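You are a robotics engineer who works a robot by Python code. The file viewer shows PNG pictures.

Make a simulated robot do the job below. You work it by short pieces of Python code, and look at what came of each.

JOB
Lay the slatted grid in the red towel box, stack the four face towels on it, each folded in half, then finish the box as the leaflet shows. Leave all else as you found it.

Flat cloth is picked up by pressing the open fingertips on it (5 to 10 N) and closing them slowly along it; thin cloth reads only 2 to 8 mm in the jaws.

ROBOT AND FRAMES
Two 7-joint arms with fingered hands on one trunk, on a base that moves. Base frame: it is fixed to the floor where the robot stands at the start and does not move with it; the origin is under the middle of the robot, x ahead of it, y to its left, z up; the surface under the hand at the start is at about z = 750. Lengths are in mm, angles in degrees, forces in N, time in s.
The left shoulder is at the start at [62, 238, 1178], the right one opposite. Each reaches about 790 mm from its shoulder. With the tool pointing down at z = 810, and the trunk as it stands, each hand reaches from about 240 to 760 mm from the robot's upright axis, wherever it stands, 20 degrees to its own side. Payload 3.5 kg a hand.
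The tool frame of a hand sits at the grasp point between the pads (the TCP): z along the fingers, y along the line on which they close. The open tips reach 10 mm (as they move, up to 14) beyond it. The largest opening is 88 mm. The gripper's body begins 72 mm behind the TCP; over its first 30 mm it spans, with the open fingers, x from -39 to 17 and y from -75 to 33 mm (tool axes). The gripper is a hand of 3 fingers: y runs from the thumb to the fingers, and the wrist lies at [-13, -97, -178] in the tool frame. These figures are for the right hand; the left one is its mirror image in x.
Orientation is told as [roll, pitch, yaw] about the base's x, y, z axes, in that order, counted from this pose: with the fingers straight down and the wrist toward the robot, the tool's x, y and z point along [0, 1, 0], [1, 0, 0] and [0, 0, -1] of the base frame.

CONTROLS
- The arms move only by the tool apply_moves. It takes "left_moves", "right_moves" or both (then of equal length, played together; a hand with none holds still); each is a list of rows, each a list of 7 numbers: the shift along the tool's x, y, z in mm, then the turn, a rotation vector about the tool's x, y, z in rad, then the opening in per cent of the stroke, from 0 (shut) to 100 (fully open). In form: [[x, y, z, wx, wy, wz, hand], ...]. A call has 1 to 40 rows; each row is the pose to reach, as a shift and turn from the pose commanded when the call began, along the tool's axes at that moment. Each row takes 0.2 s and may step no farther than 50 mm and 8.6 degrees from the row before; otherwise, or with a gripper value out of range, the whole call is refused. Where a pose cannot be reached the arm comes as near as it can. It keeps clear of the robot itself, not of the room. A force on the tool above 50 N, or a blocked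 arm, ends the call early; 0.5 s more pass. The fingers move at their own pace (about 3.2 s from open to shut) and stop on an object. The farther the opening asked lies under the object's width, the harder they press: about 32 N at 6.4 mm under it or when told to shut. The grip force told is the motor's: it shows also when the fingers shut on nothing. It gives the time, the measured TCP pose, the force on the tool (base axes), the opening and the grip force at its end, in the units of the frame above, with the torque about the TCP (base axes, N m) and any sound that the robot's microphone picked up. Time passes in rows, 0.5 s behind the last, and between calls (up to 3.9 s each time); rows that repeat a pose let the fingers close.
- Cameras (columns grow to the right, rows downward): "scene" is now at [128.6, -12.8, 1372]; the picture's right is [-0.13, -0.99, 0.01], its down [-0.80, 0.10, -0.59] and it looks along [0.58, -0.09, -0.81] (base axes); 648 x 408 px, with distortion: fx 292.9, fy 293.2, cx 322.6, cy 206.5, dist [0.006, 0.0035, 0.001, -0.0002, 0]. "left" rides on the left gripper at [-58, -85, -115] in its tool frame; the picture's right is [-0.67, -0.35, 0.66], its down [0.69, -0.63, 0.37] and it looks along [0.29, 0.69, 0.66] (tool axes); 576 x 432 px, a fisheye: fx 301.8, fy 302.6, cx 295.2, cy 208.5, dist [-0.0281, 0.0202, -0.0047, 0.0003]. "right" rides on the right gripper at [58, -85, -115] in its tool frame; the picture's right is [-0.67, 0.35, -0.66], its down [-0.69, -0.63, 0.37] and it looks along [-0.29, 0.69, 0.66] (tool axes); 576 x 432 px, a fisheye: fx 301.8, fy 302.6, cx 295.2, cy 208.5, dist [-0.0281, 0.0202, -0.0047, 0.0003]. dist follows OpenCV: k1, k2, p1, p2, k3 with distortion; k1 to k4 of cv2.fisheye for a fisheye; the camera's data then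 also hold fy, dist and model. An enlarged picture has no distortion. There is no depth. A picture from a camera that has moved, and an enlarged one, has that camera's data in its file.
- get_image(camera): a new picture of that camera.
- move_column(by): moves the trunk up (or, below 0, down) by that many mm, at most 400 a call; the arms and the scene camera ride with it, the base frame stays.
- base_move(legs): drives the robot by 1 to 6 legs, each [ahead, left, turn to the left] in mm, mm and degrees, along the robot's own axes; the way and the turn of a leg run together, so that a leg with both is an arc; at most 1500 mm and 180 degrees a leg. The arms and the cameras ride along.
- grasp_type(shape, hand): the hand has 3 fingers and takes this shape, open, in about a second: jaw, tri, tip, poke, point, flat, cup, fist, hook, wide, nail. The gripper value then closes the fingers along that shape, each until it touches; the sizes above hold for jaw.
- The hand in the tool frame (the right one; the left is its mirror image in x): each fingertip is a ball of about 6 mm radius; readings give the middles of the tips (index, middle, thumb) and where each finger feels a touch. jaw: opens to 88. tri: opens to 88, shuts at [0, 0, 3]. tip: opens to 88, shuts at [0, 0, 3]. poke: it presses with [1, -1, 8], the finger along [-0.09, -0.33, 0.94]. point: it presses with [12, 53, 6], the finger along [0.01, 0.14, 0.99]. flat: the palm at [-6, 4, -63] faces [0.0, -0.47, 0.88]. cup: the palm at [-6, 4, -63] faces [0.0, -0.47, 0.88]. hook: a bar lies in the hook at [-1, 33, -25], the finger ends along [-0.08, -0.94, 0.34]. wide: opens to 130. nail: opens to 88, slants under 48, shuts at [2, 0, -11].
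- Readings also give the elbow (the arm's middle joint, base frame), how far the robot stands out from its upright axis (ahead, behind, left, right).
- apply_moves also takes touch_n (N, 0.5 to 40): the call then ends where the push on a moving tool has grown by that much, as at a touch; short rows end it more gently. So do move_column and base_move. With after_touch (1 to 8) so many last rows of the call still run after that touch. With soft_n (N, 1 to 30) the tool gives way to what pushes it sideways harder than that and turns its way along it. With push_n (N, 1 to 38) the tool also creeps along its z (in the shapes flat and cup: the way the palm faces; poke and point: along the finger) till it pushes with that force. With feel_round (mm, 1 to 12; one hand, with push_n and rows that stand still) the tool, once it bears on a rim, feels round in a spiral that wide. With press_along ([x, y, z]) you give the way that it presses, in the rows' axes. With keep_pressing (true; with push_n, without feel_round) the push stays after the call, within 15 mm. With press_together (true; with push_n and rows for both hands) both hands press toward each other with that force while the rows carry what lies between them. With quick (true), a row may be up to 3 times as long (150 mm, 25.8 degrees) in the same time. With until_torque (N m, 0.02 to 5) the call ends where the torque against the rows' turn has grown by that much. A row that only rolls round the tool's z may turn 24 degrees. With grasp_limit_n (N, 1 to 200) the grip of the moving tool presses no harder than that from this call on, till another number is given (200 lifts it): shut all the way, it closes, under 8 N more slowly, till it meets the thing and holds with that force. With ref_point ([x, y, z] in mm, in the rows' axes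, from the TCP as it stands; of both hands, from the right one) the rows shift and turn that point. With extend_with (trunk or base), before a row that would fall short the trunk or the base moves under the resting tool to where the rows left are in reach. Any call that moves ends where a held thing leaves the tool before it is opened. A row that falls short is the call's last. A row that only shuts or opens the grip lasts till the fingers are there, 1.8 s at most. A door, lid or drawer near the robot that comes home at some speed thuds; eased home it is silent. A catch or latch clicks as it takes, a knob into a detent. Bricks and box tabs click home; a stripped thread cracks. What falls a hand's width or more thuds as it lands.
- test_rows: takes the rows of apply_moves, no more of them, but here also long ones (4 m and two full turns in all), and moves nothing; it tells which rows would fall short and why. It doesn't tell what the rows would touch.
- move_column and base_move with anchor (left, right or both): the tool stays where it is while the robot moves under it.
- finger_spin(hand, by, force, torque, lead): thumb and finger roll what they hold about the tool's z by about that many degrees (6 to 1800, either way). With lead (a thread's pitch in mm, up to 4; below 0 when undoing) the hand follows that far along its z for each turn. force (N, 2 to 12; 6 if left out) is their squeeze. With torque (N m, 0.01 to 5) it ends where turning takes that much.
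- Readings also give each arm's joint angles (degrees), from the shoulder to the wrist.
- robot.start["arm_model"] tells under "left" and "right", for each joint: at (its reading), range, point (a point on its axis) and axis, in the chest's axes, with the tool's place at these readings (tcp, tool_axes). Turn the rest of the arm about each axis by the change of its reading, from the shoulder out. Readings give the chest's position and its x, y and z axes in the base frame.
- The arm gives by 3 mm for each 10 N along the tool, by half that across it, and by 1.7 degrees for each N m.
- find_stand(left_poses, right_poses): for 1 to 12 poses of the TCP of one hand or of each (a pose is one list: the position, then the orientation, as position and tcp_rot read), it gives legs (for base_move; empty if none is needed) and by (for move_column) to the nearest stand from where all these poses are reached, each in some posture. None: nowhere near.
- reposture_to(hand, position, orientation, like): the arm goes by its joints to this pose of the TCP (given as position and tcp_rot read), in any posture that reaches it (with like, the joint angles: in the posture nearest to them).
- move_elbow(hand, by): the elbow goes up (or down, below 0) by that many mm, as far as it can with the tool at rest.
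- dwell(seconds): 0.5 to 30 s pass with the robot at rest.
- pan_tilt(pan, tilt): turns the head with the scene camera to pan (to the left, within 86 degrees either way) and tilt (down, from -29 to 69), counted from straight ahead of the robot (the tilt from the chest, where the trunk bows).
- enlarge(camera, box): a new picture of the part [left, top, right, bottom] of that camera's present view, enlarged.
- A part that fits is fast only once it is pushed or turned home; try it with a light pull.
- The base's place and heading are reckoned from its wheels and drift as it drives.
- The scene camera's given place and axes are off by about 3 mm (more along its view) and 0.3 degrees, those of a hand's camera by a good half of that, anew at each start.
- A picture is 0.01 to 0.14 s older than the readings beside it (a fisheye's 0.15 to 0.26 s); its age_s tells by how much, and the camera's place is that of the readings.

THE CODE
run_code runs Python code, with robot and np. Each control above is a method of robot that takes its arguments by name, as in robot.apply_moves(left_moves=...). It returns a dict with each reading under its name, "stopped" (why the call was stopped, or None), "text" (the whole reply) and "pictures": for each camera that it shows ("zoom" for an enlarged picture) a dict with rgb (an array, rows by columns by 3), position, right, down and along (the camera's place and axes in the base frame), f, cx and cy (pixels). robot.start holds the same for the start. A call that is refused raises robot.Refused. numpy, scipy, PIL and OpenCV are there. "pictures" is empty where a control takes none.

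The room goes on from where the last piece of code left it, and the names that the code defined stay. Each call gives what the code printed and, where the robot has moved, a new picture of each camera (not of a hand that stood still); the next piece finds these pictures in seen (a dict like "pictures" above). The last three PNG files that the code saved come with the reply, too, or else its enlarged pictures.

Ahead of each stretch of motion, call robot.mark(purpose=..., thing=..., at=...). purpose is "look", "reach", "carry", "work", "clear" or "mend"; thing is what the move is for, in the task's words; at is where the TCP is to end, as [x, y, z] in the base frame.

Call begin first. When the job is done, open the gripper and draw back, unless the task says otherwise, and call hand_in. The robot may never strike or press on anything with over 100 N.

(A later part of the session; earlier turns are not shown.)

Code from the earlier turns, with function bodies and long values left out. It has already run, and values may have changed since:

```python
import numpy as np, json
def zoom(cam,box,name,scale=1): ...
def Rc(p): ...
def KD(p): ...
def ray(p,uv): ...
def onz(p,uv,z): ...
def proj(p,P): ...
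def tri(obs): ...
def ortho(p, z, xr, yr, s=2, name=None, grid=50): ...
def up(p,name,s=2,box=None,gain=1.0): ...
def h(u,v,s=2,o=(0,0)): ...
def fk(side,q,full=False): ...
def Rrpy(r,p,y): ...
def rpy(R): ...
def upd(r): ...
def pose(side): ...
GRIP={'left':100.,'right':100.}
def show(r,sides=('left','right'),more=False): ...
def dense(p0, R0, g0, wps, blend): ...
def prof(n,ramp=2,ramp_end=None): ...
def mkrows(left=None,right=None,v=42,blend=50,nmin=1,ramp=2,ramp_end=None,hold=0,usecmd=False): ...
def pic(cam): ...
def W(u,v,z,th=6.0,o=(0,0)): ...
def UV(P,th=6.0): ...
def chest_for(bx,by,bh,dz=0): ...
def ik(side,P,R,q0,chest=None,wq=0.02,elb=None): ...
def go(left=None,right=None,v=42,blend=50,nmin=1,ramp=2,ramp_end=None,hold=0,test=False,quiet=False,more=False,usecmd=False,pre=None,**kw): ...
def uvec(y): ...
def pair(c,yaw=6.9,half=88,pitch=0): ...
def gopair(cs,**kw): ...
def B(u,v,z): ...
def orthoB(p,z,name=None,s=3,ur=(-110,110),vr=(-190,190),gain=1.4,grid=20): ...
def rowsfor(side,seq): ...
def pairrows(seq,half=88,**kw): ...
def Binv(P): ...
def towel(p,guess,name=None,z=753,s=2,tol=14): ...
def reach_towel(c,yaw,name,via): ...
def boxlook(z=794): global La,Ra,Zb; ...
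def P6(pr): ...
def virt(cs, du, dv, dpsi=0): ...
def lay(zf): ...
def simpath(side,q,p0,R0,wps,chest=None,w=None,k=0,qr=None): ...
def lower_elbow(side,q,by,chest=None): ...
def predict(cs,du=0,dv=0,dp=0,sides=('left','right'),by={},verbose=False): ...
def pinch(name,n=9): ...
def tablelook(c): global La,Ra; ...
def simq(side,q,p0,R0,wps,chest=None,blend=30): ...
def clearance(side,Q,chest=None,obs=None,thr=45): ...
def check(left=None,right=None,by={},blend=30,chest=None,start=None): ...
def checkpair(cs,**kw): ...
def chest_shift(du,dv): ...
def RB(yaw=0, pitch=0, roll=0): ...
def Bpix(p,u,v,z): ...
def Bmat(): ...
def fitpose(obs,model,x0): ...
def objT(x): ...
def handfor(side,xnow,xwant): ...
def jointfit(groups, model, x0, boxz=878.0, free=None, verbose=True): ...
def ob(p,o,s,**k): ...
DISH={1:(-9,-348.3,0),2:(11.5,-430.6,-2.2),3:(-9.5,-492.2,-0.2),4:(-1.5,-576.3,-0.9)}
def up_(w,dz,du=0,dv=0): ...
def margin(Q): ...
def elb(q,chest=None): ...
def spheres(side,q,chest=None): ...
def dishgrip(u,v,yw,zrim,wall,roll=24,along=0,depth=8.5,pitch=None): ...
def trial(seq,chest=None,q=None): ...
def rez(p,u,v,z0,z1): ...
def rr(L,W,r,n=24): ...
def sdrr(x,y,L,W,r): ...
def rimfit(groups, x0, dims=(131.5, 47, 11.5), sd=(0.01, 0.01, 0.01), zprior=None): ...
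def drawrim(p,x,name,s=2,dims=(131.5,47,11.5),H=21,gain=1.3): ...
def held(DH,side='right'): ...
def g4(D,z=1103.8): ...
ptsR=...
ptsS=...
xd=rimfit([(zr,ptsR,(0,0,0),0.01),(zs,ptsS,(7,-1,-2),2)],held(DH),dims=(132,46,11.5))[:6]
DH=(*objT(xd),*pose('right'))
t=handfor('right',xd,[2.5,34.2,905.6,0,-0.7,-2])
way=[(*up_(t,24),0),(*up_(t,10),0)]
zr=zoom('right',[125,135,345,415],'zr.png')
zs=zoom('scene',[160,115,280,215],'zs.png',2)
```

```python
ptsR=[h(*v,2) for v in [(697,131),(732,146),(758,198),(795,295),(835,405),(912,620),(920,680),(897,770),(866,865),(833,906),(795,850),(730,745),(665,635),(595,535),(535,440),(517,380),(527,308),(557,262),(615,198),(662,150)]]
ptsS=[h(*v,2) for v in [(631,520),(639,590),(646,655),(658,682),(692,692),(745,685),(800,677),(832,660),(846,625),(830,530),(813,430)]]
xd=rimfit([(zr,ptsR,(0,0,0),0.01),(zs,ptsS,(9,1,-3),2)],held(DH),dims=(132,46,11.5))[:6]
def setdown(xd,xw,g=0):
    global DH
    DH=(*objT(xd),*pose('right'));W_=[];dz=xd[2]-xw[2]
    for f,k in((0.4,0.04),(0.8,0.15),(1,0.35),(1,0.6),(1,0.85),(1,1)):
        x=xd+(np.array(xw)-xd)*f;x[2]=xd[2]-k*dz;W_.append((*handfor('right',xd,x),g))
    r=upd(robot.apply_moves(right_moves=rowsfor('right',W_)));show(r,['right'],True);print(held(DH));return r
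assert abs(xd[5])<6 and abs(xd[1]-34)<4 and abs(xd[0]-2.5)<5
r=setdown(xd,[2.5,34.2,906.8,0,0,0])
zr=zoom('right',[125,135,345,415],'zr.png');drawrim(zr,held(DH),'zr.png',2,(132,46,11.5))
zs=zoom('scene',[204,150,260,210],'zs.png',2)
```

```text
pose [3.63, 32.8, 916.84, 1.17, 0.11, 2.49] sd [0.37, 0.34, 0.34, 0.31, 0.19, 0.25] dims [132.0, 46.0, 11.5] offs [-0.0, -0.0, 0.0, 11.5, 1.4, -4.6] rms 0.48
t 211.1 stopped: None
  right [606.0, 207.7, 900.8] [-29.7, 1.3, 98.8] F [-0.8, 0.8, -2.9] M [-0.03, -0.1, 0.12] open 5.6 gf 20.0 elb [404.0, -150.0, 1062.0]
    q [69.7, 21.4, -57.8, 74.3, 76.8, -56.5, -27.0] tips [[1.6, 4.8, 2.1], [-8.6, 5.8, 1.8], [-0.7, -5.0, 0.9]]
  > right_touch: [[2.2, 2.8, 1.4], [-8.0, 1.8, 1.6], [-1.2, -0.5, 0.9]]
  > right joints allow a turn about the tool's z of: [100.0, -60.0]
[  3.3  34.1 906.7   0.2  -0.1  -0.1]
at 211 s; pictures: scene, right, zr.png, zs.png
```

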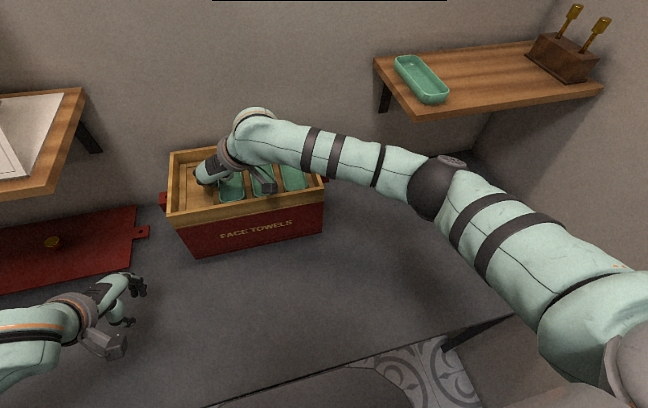

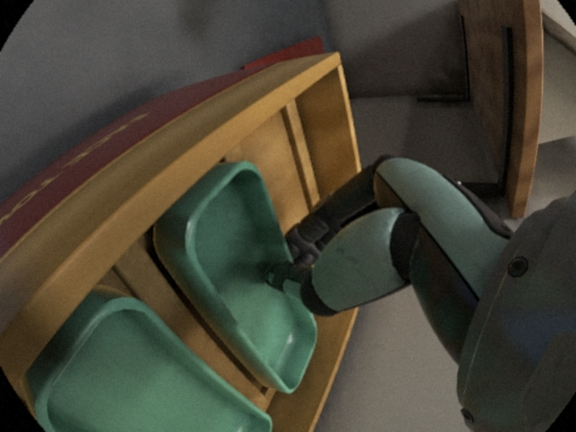

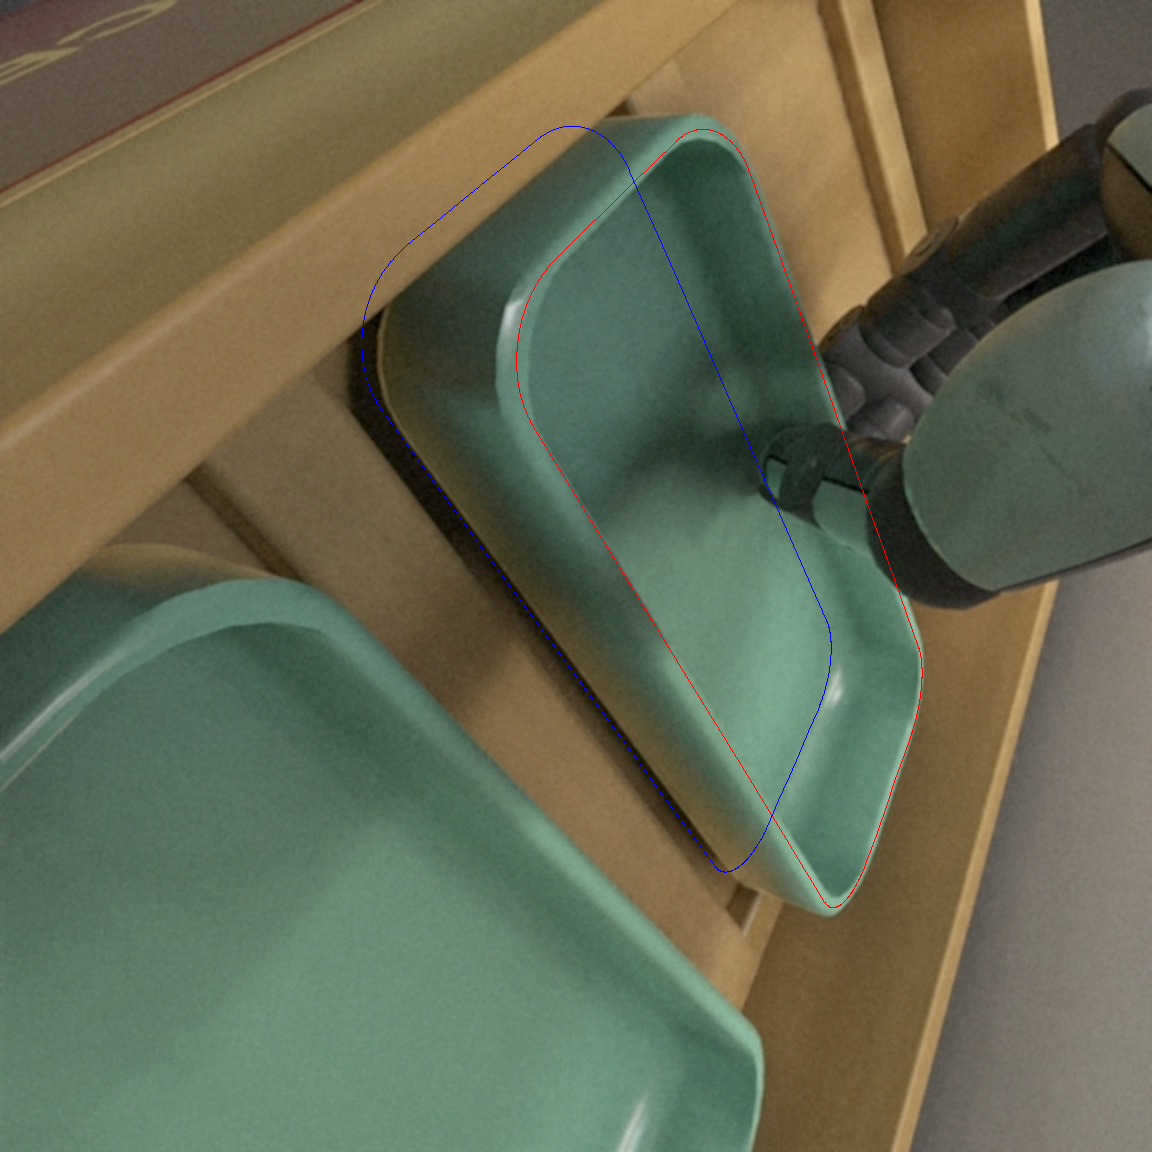

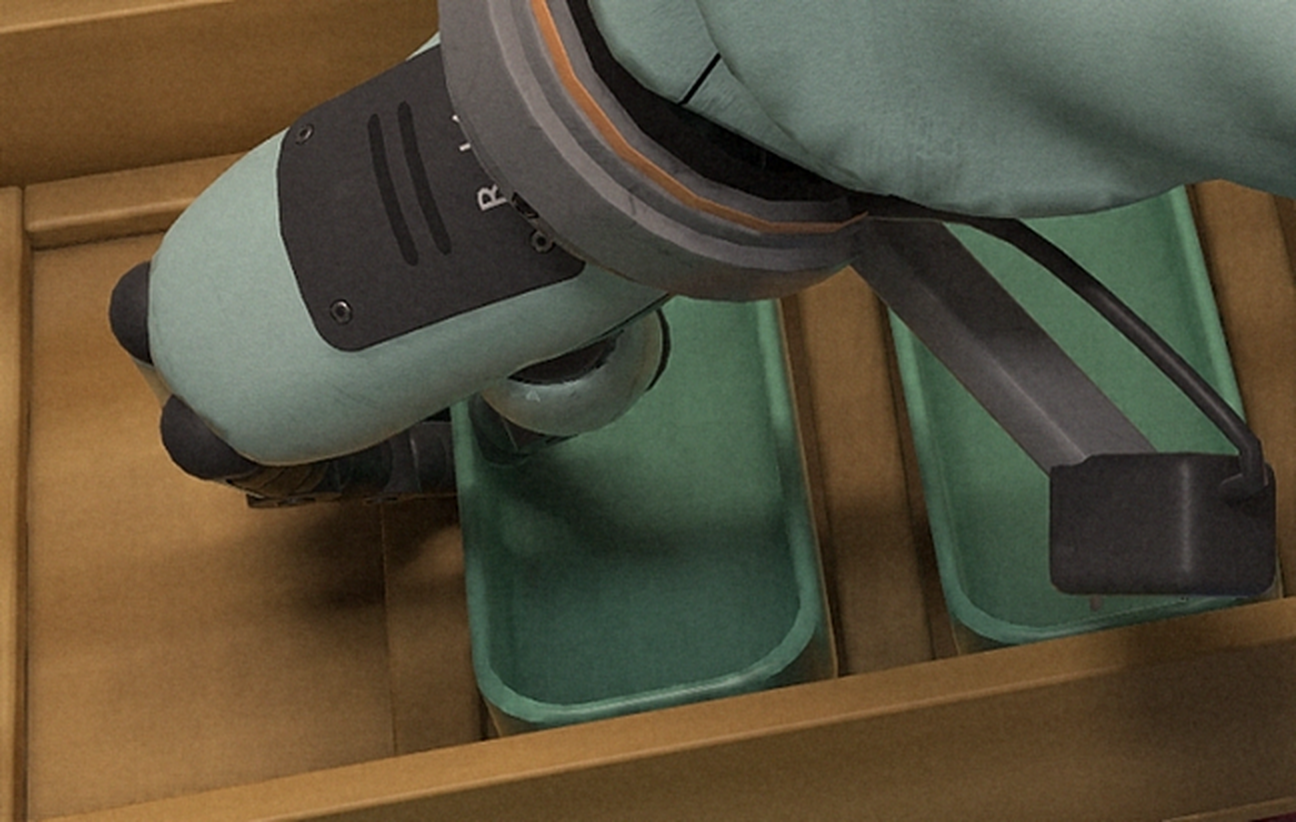

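```python
p,R=pose('right')
def tpl(pp,uv,x0):
    o=R.T@(pp['position']-p);d=R.T@ray(pp,uv);return (o+d*(x0-o[0])/d[0]).round(1)
for nm,uv in [('nail',(775,478)),('patch2 a',(822,497)),('patch2 b',(865,520)),('joint',(888,530)),('big a',(925,500)),('big b',(1030,440)),('big c',(1140,400))]:
    print(nm,[tpl(zr,h(*uv,2),x).tolist() for x in(-2,2)])
zl=zoom('left',[170,0,420,160],'zl.png',2)
zq=zoom('scene',[105,265,160,335],'zq.png',2)
```

```text
nail [[-2.0, -6.7, 7.3], [2.0, -12.0, -0.8]]
patch2 a [[-2.0, -14.7, -9.5], [2.0, -19.4, -16.5]]
patch2 b [[-2.0, -21.6, -22.5], [2.0, -25.9, -28.6]]
joint [[-2.0, -24.4, -28.2], [2.0, -28.5, -34.0]]
big a [[-2.0, -21.0, -33.4], [2.0, -25.3, -38.8]]
big b [[-2.0, -15.9, -48.8], [2.0, -20.6, -53.2]]
big c [[-2.0, -14.9, -63.6], [2.0, -19.7, -67.0]]
at 211 s; pictures: zl.png, zq.png
```

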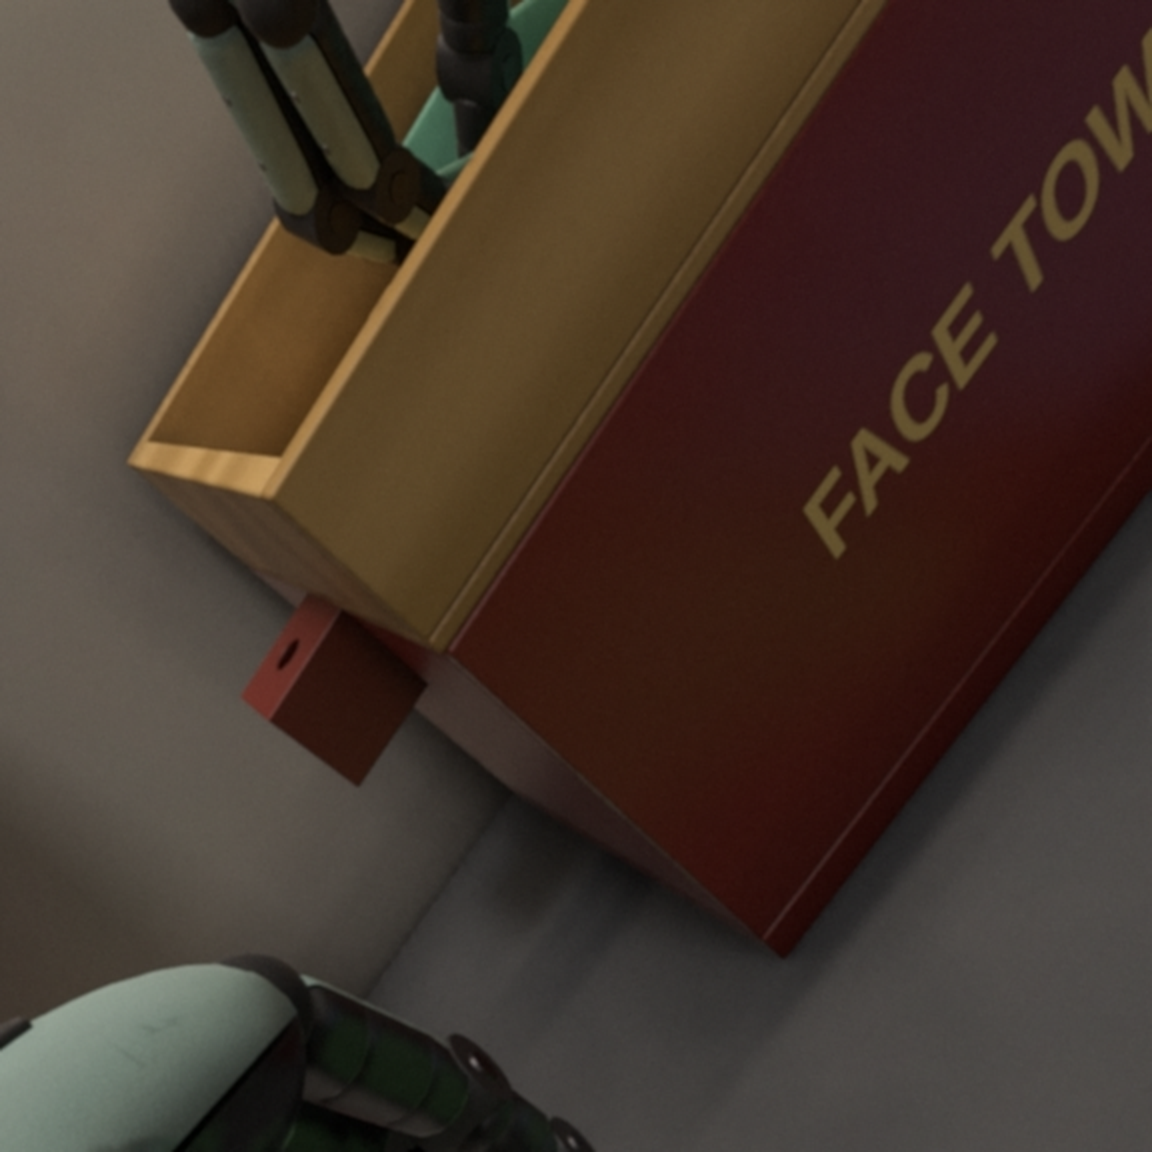

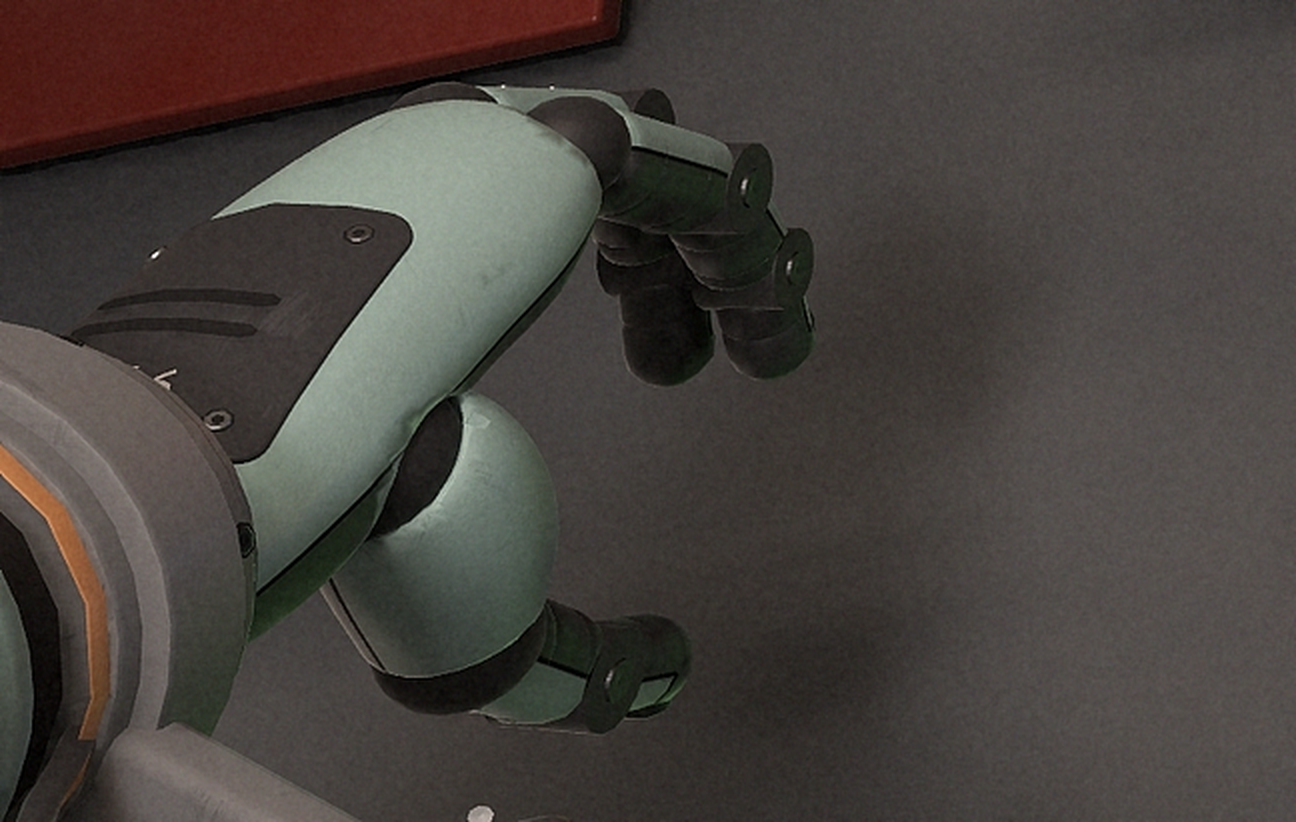

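```python
DISH[1]=(-10.3,-345.5,0.4)
for roll,pitch in[(24,-6),(20,-6),(16,-6),(20,-9)]:
    g=dishgrip(*DISH[1],1103.3,-1,roll,0,depth=7.5,pitch=pitch);t=dishgrip(2.5,101.3,0,905.6,-1,roll,0,depth=7.5,pitch=-9)
    way=[(p+[0,0,60],R),(B(-14,-80,1070),g[1]),(B(-12,-240,1140),g[1]),up_(g,42,0,30),up_(g,28),g]
    print(roll,pitch,Binv(g[0]),end=' ');o=check(right=way)
    check(right=[up_(g,36),(B(-12,-230,1135),t[1]),(B(-8,-30,1085),t[1]),up_(t,100),up_(t,40),t],start={'right':(o['right'],*g)})
```

```text
24 -6 [ -10.7 -370.6 1097. ] right n 58 q end [ 62.9  70.2 -29.4  67.8 147.5 -99.7 -58.2] limit margin 15.0 j 5 {'Rshelf': (45, 'thumb', 57)}
right n 62 q end [ 68.5  18.3 -53.7  65.3  90.8 -51.7 -41.6] limit margin 15.0 j 5 {'Rshelf': (45, 'thumb', 0)}
20 -6 [ -10.6 -370.6 1097.1] right n 58 q end [  66.2   68.7  -31.8   63.7  149.8 -104.8  -54.5] limit margin 13.0 j 5 {}
right n 62 q end [ 69.9  17.2 -53.   61.4  96.2 -54.9 -42.4] limit margin 13.0 j 5 {}
16 -6 [ -10.5 -370.6 1097.1] right n 58 q end [  69.6   67.   -34.3   59.1  152.2 -110.1  -50.9] limit margin 10.0 j 5 {}
right n 62 q end [ 71.4  15.9 -52.4  57.  101.4 -58.3 -43.2] limit margin 10.0 j 5 {}
20 -9 [ -10.6 -370.6 1097. ] right n 58 q end [  65.7   67.9  -30.6   61.4  152.4 -106.4  -55.6] limit margin 10.0 j 5 {'Rshelf': (44, 'thumb', 57)}
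right n 62 q end [ 69.8  17.1 -52.8  61.4  96.  -55.1 -42.4] limit margin 10.0 j 5 {'Rshelf': (44, 'thumb', 0)}
at 211 s; pictures: none, as the robot has not moved
```

```python
g=dishgrip(*DISH[1],1103.3,-1,22,0,depth=7.5,pitch=-5)
robot.mark(purpose='clear',thing='third green dish',at=(p+[0,0,55]).round().tolist())
r=go(right=[(p+[0,0,55],R,20)],pre={'right':[20,20,20]},v=25,ramp_end=1)
way=[(B(-14,-80,1070),g[1],20),(B(-12,-240,1140),g[1],20),(*up_(g,42,0,30),20),(*up_(g,26),20)]
check(right=[w[:2] for w in way]+[g])
robot.mark(purpose='reach',thing='fourth green dish',at=g[0].round().tolist())
r=go(right=way,v=40,ramp_end=3,more=True)
pr=pic('right');orthoB(pr,1103,'o1.png',s=5,ur=(-95,85),vr=(-440,-260),grid=10)
zs=zoom('scene',[170,115,320,225],'zs.png',2)
```

```text
t 213.7 stopped: None
  right [605.7, 208.4, 956.0] [-29.7, 1.3, 98.8] F [-2.8, 1.0, -2.5] M [-0.12, -0.38, -0.06] open 18.2 gf 0.0 elb [415.0, -154.0, 1090.0]
  > right joints allow a turn about the tool's z of: [110.0, -70.0]
right n 52 q end [  64.8   69.7  -31.    66.5  147.7 -101.8  -55.9] limit margin 15.0 j 5 {}
t 217.6 stopped: None
  right [646.2, -217.7, 1123.5] [-22.1, -4.6, 98.9] F [-1.1, 1.0, -3.3] M [0.08, -0.1, 0.07] open 18.2 gf 0.0 elb [341.0, -370.0, 1181.0]
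    q [68.3, 70.2, -30.7, 66.3, 149.0, -105.2, -51.6] tips [[4.9, 14.7, 4.1], [-9.2, 14.2, 3.3], [-0.4, -15.2, 1.6]]
  > right joints allow a turn about the tool's z of: [170.0, -30.0]
at 218 s; pictures: scene, right, o1.png, zs.png
```

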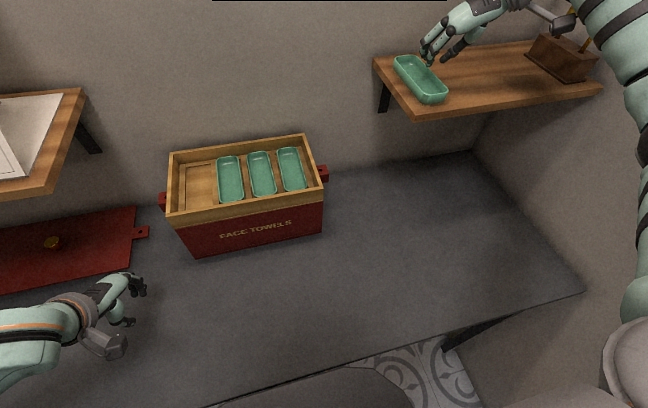

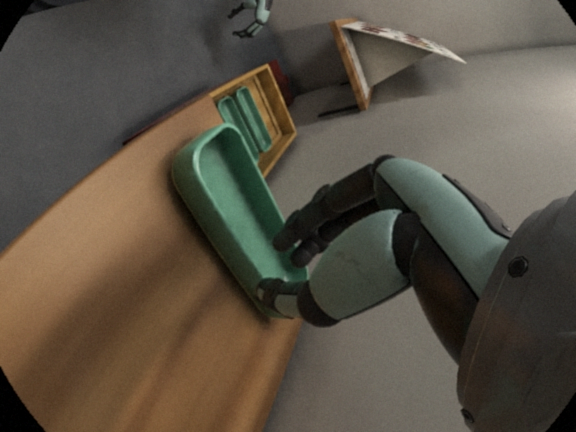

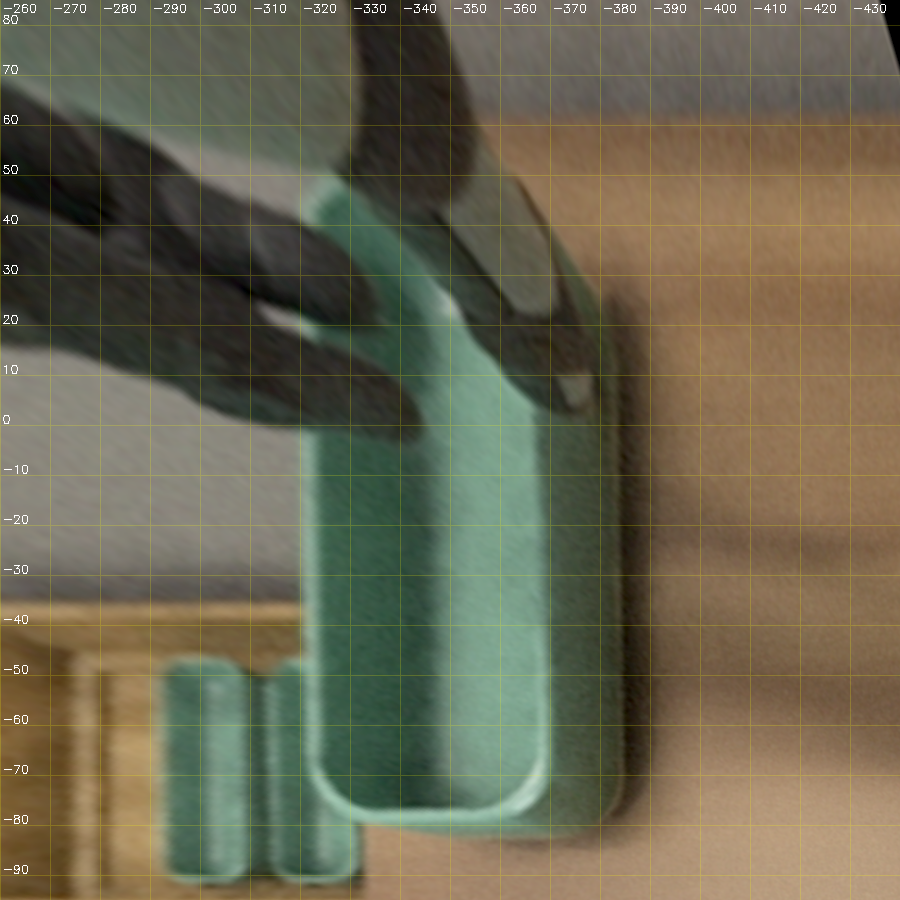

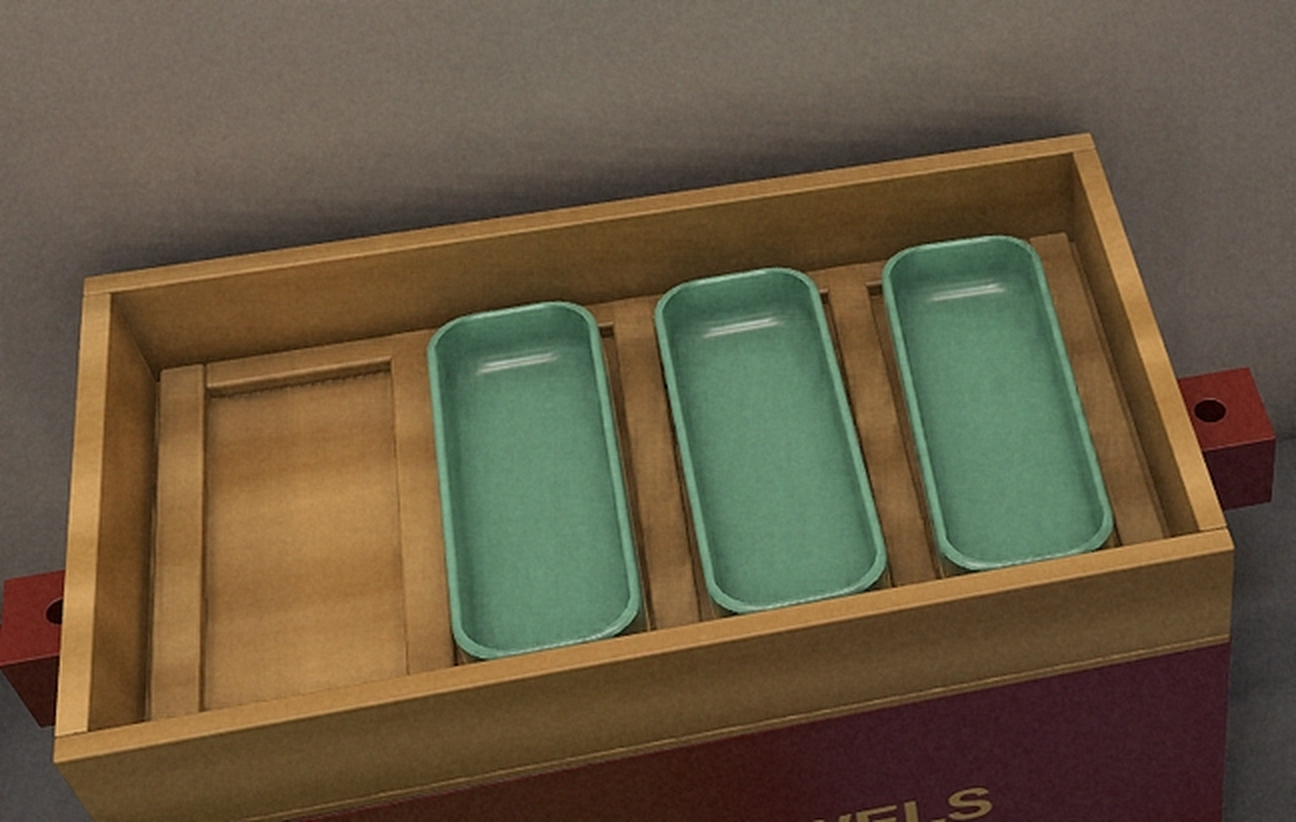

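```python
DISH[1]=(-12.3,-345.0,0.6)
g=dishgrip(*DISH[1],1103.3,-1,22,0,depth=7.2,pitch=-6);print(Binv(g[0]))
rows=rowsfor('right',[(g[0]+[0,0,dz],g[1],gr) for dz,gr in((22,20),(14,18),(7,15),(2,12),(0,8),(0,0),(0,0),(0,0))])
r=upd(robot.apply_moves(right_moves=rows));GRIP['right']=0;show(r,['right'],True)
zr=zoom('right',[160,90,370,370],'zr.png');drawrim(zr,[*DISH[1][:2],1103.3,0,0,DISH[1][2]],'zr.png',2,(132,46,11.5))
zs=zoom('scene',[385,30,475,115],'zs.png',2)
```

```text
[ -12.5 -370.1 1097.3]
t 219.7 stopped: None
  right [644.4, -218.0, 1097.6] [-22.2, -5.4, 99.4] F [-1.0, 0.5, -1.4] M [0.08, -0.17, 0.06] open 7.2 gf 19.4 elb [335.0, -375.0, 1170.0]
    q [64.3, 70.3, -30.9, 67.9, 148.6, -101.3, -55.8] tips [[5.9, 6.9, 2.5], [-9.1, 7.6, 1.5], [1.0, -3.2, 0.6]]
  > right_touch: [[5.8, 2.2, 1.6], [-9.4, 3.1, 1.8], [0.8, 1.2, 0.1]]
  > right joints allow a turn about the tool's z of: [170.0, -40.0]
at 220 s; pictures: scene, right, zr.png, zs.png
```

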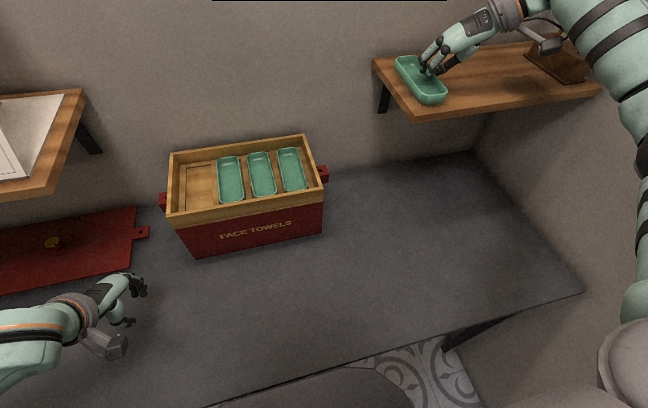

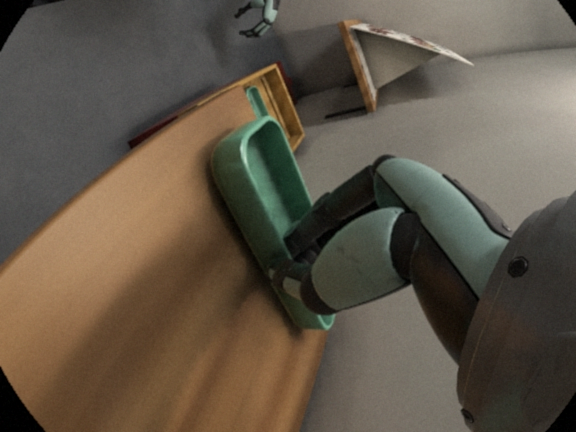

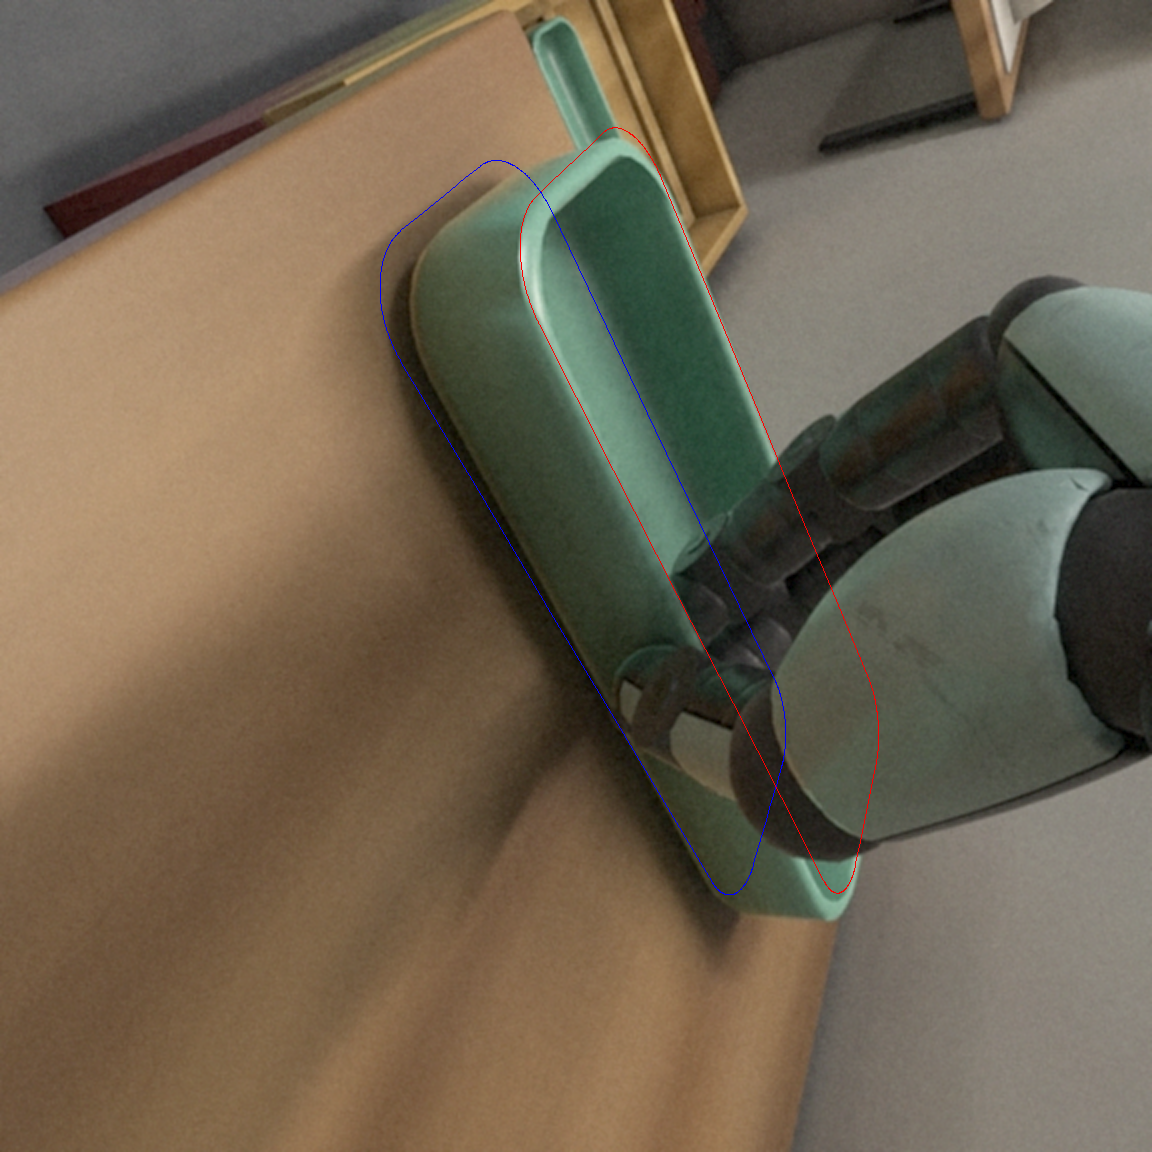

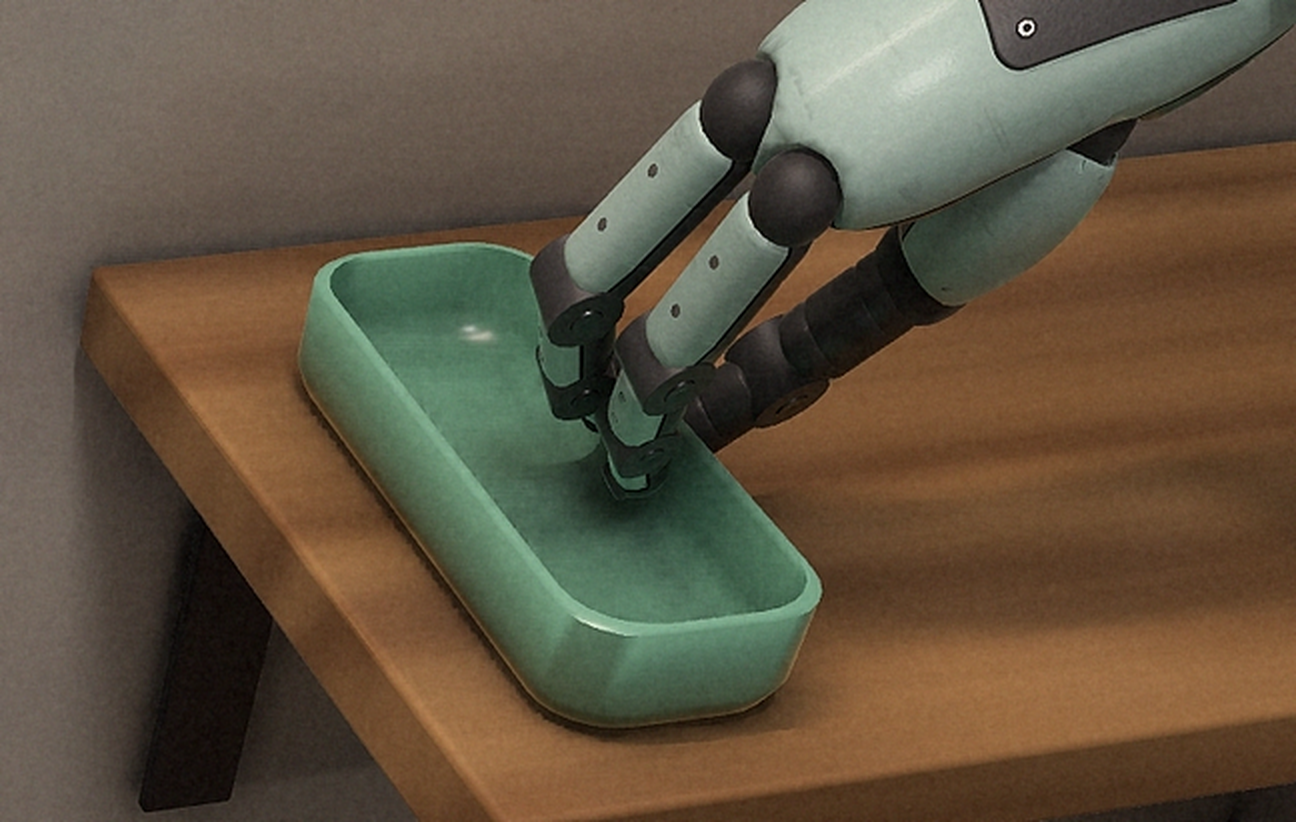

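```python
xd=np.array([-12,-346,1103.3,0,0,-1.0]);DH=(*objT(xd),*pose('right'))
t=handfor('right',xd,[2.5,101.3,905.6,0,0,0])
robot.mark(purpose='carry',thing='fourth green dish',at=t[0].round().tolist())
p,R=pose('right')
r=go(right=[(p+[0,0,24],R,0)],v=8,ramp_end=1,more=True)
zr=zoom('right',[160,90,370,370],'zr.png');drawrim(zr,held(DH),'zr.png',2,(132,46,11.5))
zs=zoom('scene',[385,15,475,100],'zs.png',2)
```

```text
t 221.0 stopped: None
  right [644.7, -218.4, 1121.4] [-22.1, -5.4, 99.5] F [-0.7, 2.1, -2.5] M [-0.3, -0.11, 0.04] open 7.0 gf 20.0 elb [339.0, -371.0, 1182.0]
    q [67.9, 70.6, -31.5, 66.2, 150.3, -104.5, -53.1] tips [[5.7, 5.7, 2.4], [-8.8, 7.7, 2.2], [1.0, -3.2, 0.6]]
  > right_touch: [[6.0, 2.8, 1.4], [-8.6, 4.0, 1.5], [1.1, 0.4, 0.8]]
  > right joints allow a turn about the tool's z of: [170.0, -30.0]
at 221 s; pictures: scene, right, zr.png, zs.png
```

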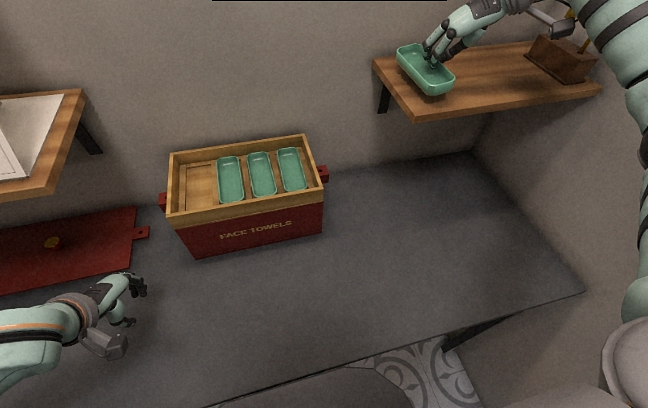

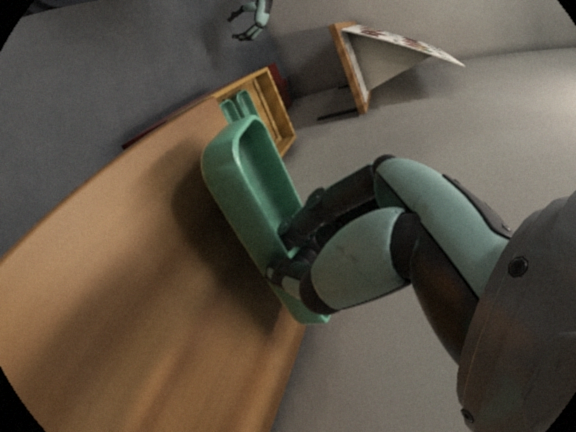

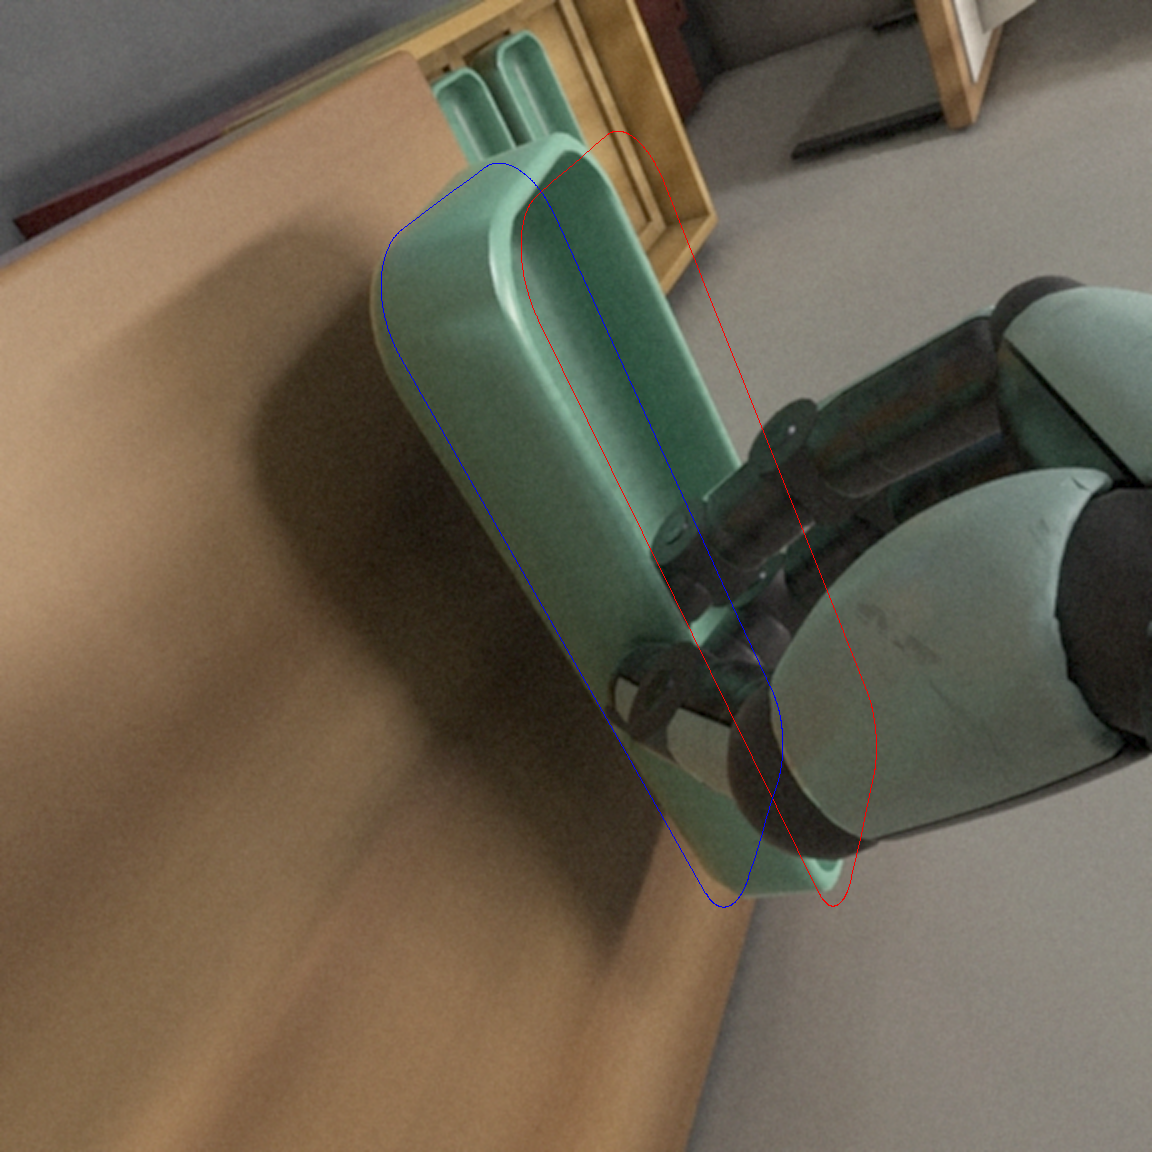

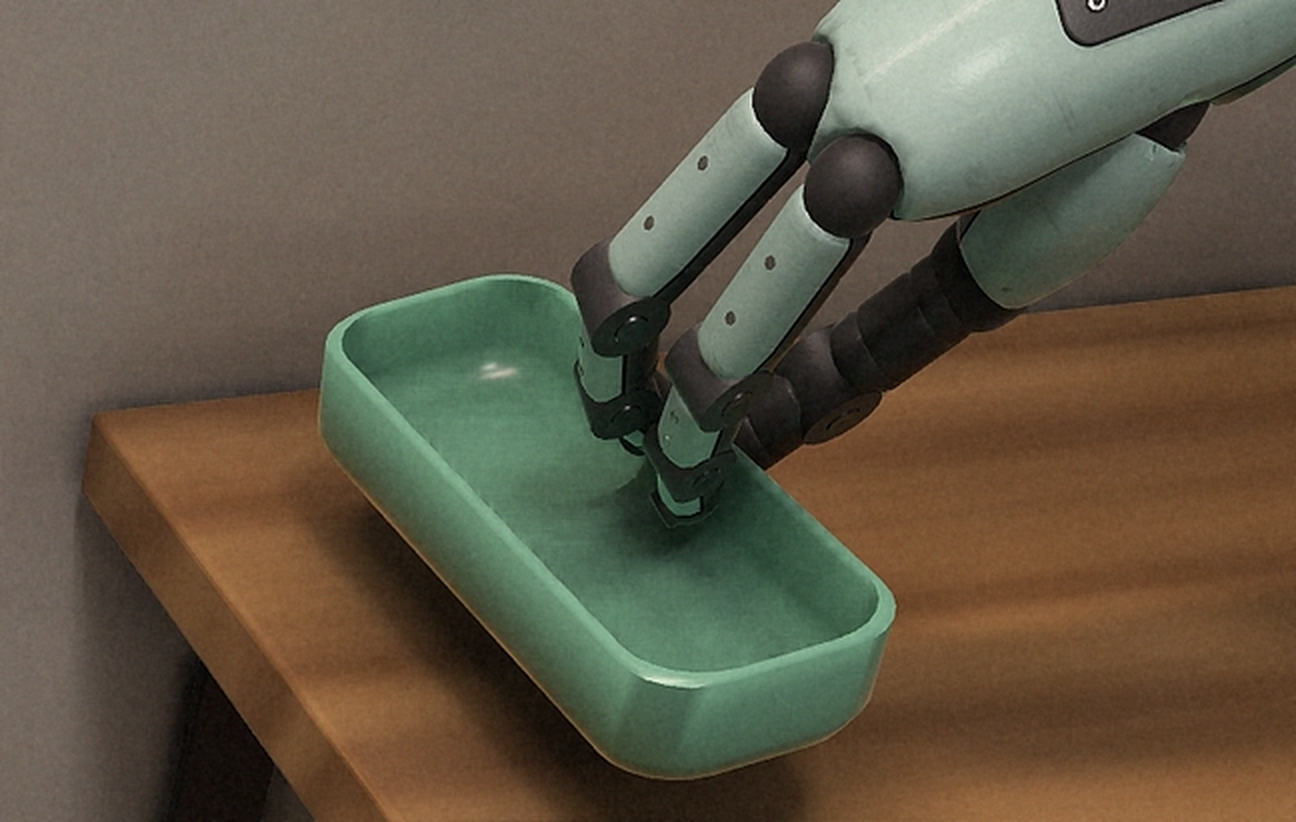

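```python
ptsR=[h(*v,2) for v in [(562,141),(583,152),(612,192),(660,290),(700,375),(738,460),(838,868),(829,882),(812,865),(690,625),(645,545),(580,430),(525,335),(503,285),(502,230),(518,198),(540,167)]]
ptsS=[h(*v,2) for v in [(334,345),(350,320),(410,300),(480,280),(525,280),(565,294),(745,460),(810,520),(872,578),(887,605),(872,630),(800,653),(720,677),(675,680),(635,668),(560,595),(460,485),(360,380)]]
xd=rimfit([(zr,ptsR,(0,0,0),0.01),(zs,ptsS,(4.6,-2.3,4.2),2)],held(DH),dims=(132,46,11.5))[:6]
DH=(*objT(xd),*pose('right'))
for rx in(0,-4):
    t=handfor('right',xd,[2.5,101.3,905.6,rx,0,0]);print(Binv(t[0]),rpy(t[1]))
    way=[(B(-12,-300,1140),t[1],0),(B(-12,-220,1135),t[1],0),(B(-8,-20,1085),t[1],0),(*up_(t,110),0),(*up_(t,44),0)]
    check(right=[w[:2] for w in way]+[t])
```

```text
pose [-12.63, -345.24, 1122.79, -7.87, 0.18, 2.5] sd [0.23, 0.35, 0.22, 0.14, 0.07, 0.13] dims [132.0, 46.0, 11.5] offs [-0.0, -0.0, 0.0, 4.8, -0.9, 2.8] rms 0.58
[  1.7  76.4 900.7] [-22.3 -13.3  97. ]
right n 60 q end [ 67.   19.1 -53.5  65.9  92.1 -47.2 -41.2] limit margin 14.0 j 5 {}
[  1.7  76.1 902.5] [-22.3  -9.3  97. ]
right n 60 q end [ 69.2  18.7 -54.9  65.5  90.  -50.5 -36.8] limit margin 14.0 j 5 {}
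at 221 s; pictures: none, as the robot has not moved
```

```python
t=handfor('right',xd,[2.5,101.5,907.2,-4,0,-1])
way=[(B(-12,-300,1138),t[1],0),(B(-12,-220,1132),t[1],0),(B(-8,-20,1085),t[1],0),(*up_(t,110),0),(*up_(t,42),0)]
r=go(right=way,v=38,ramp=3,more=True)
print(held(DH))
zr=zoom('right',[160,90,370,370],'zr.png');drawrim(zr,held(DH),'zr.png',2,(132,46,11.5))
zs=zoom('scene',[150,125,260,225],'zs.png',2)
orthoB(pic('right'),887.5,'o1.png',s=4,ur=(-100,100),vr=(-40,200),grid=10)
```

```text
t 225.6 stopped: None
  right [608.1, 227.2, 946.3] [-22.2, -9.2, 96.0] F [-1.1, 0.7, -2.3] M [0.06, -0.18, 0.22] open 5.2 gf 20.2 elb [411.0, -145.0, 1080.1]
    q [73.0, 21.5, -54.4, 70.9, 89.8, -54.5, -27.9] tips [[6.4, 4.9, 2.2], [-7.8, 8.4, 2.2], [0.4, -3.5, 0.2]]
  > right_touch: [[6.1, 2.0, 2.8], [-9.4, 5.2, 1.6], [2.4, -0.3, 0.8]]
  > right joints allow a turn about the tool's z of: [110.0, -50.0]
[  3.4 101.4 949.4  -4.1   0.1  -1. ]
at 226 s; pictures: scene, right, zr.png, zs.png, o1.png
```

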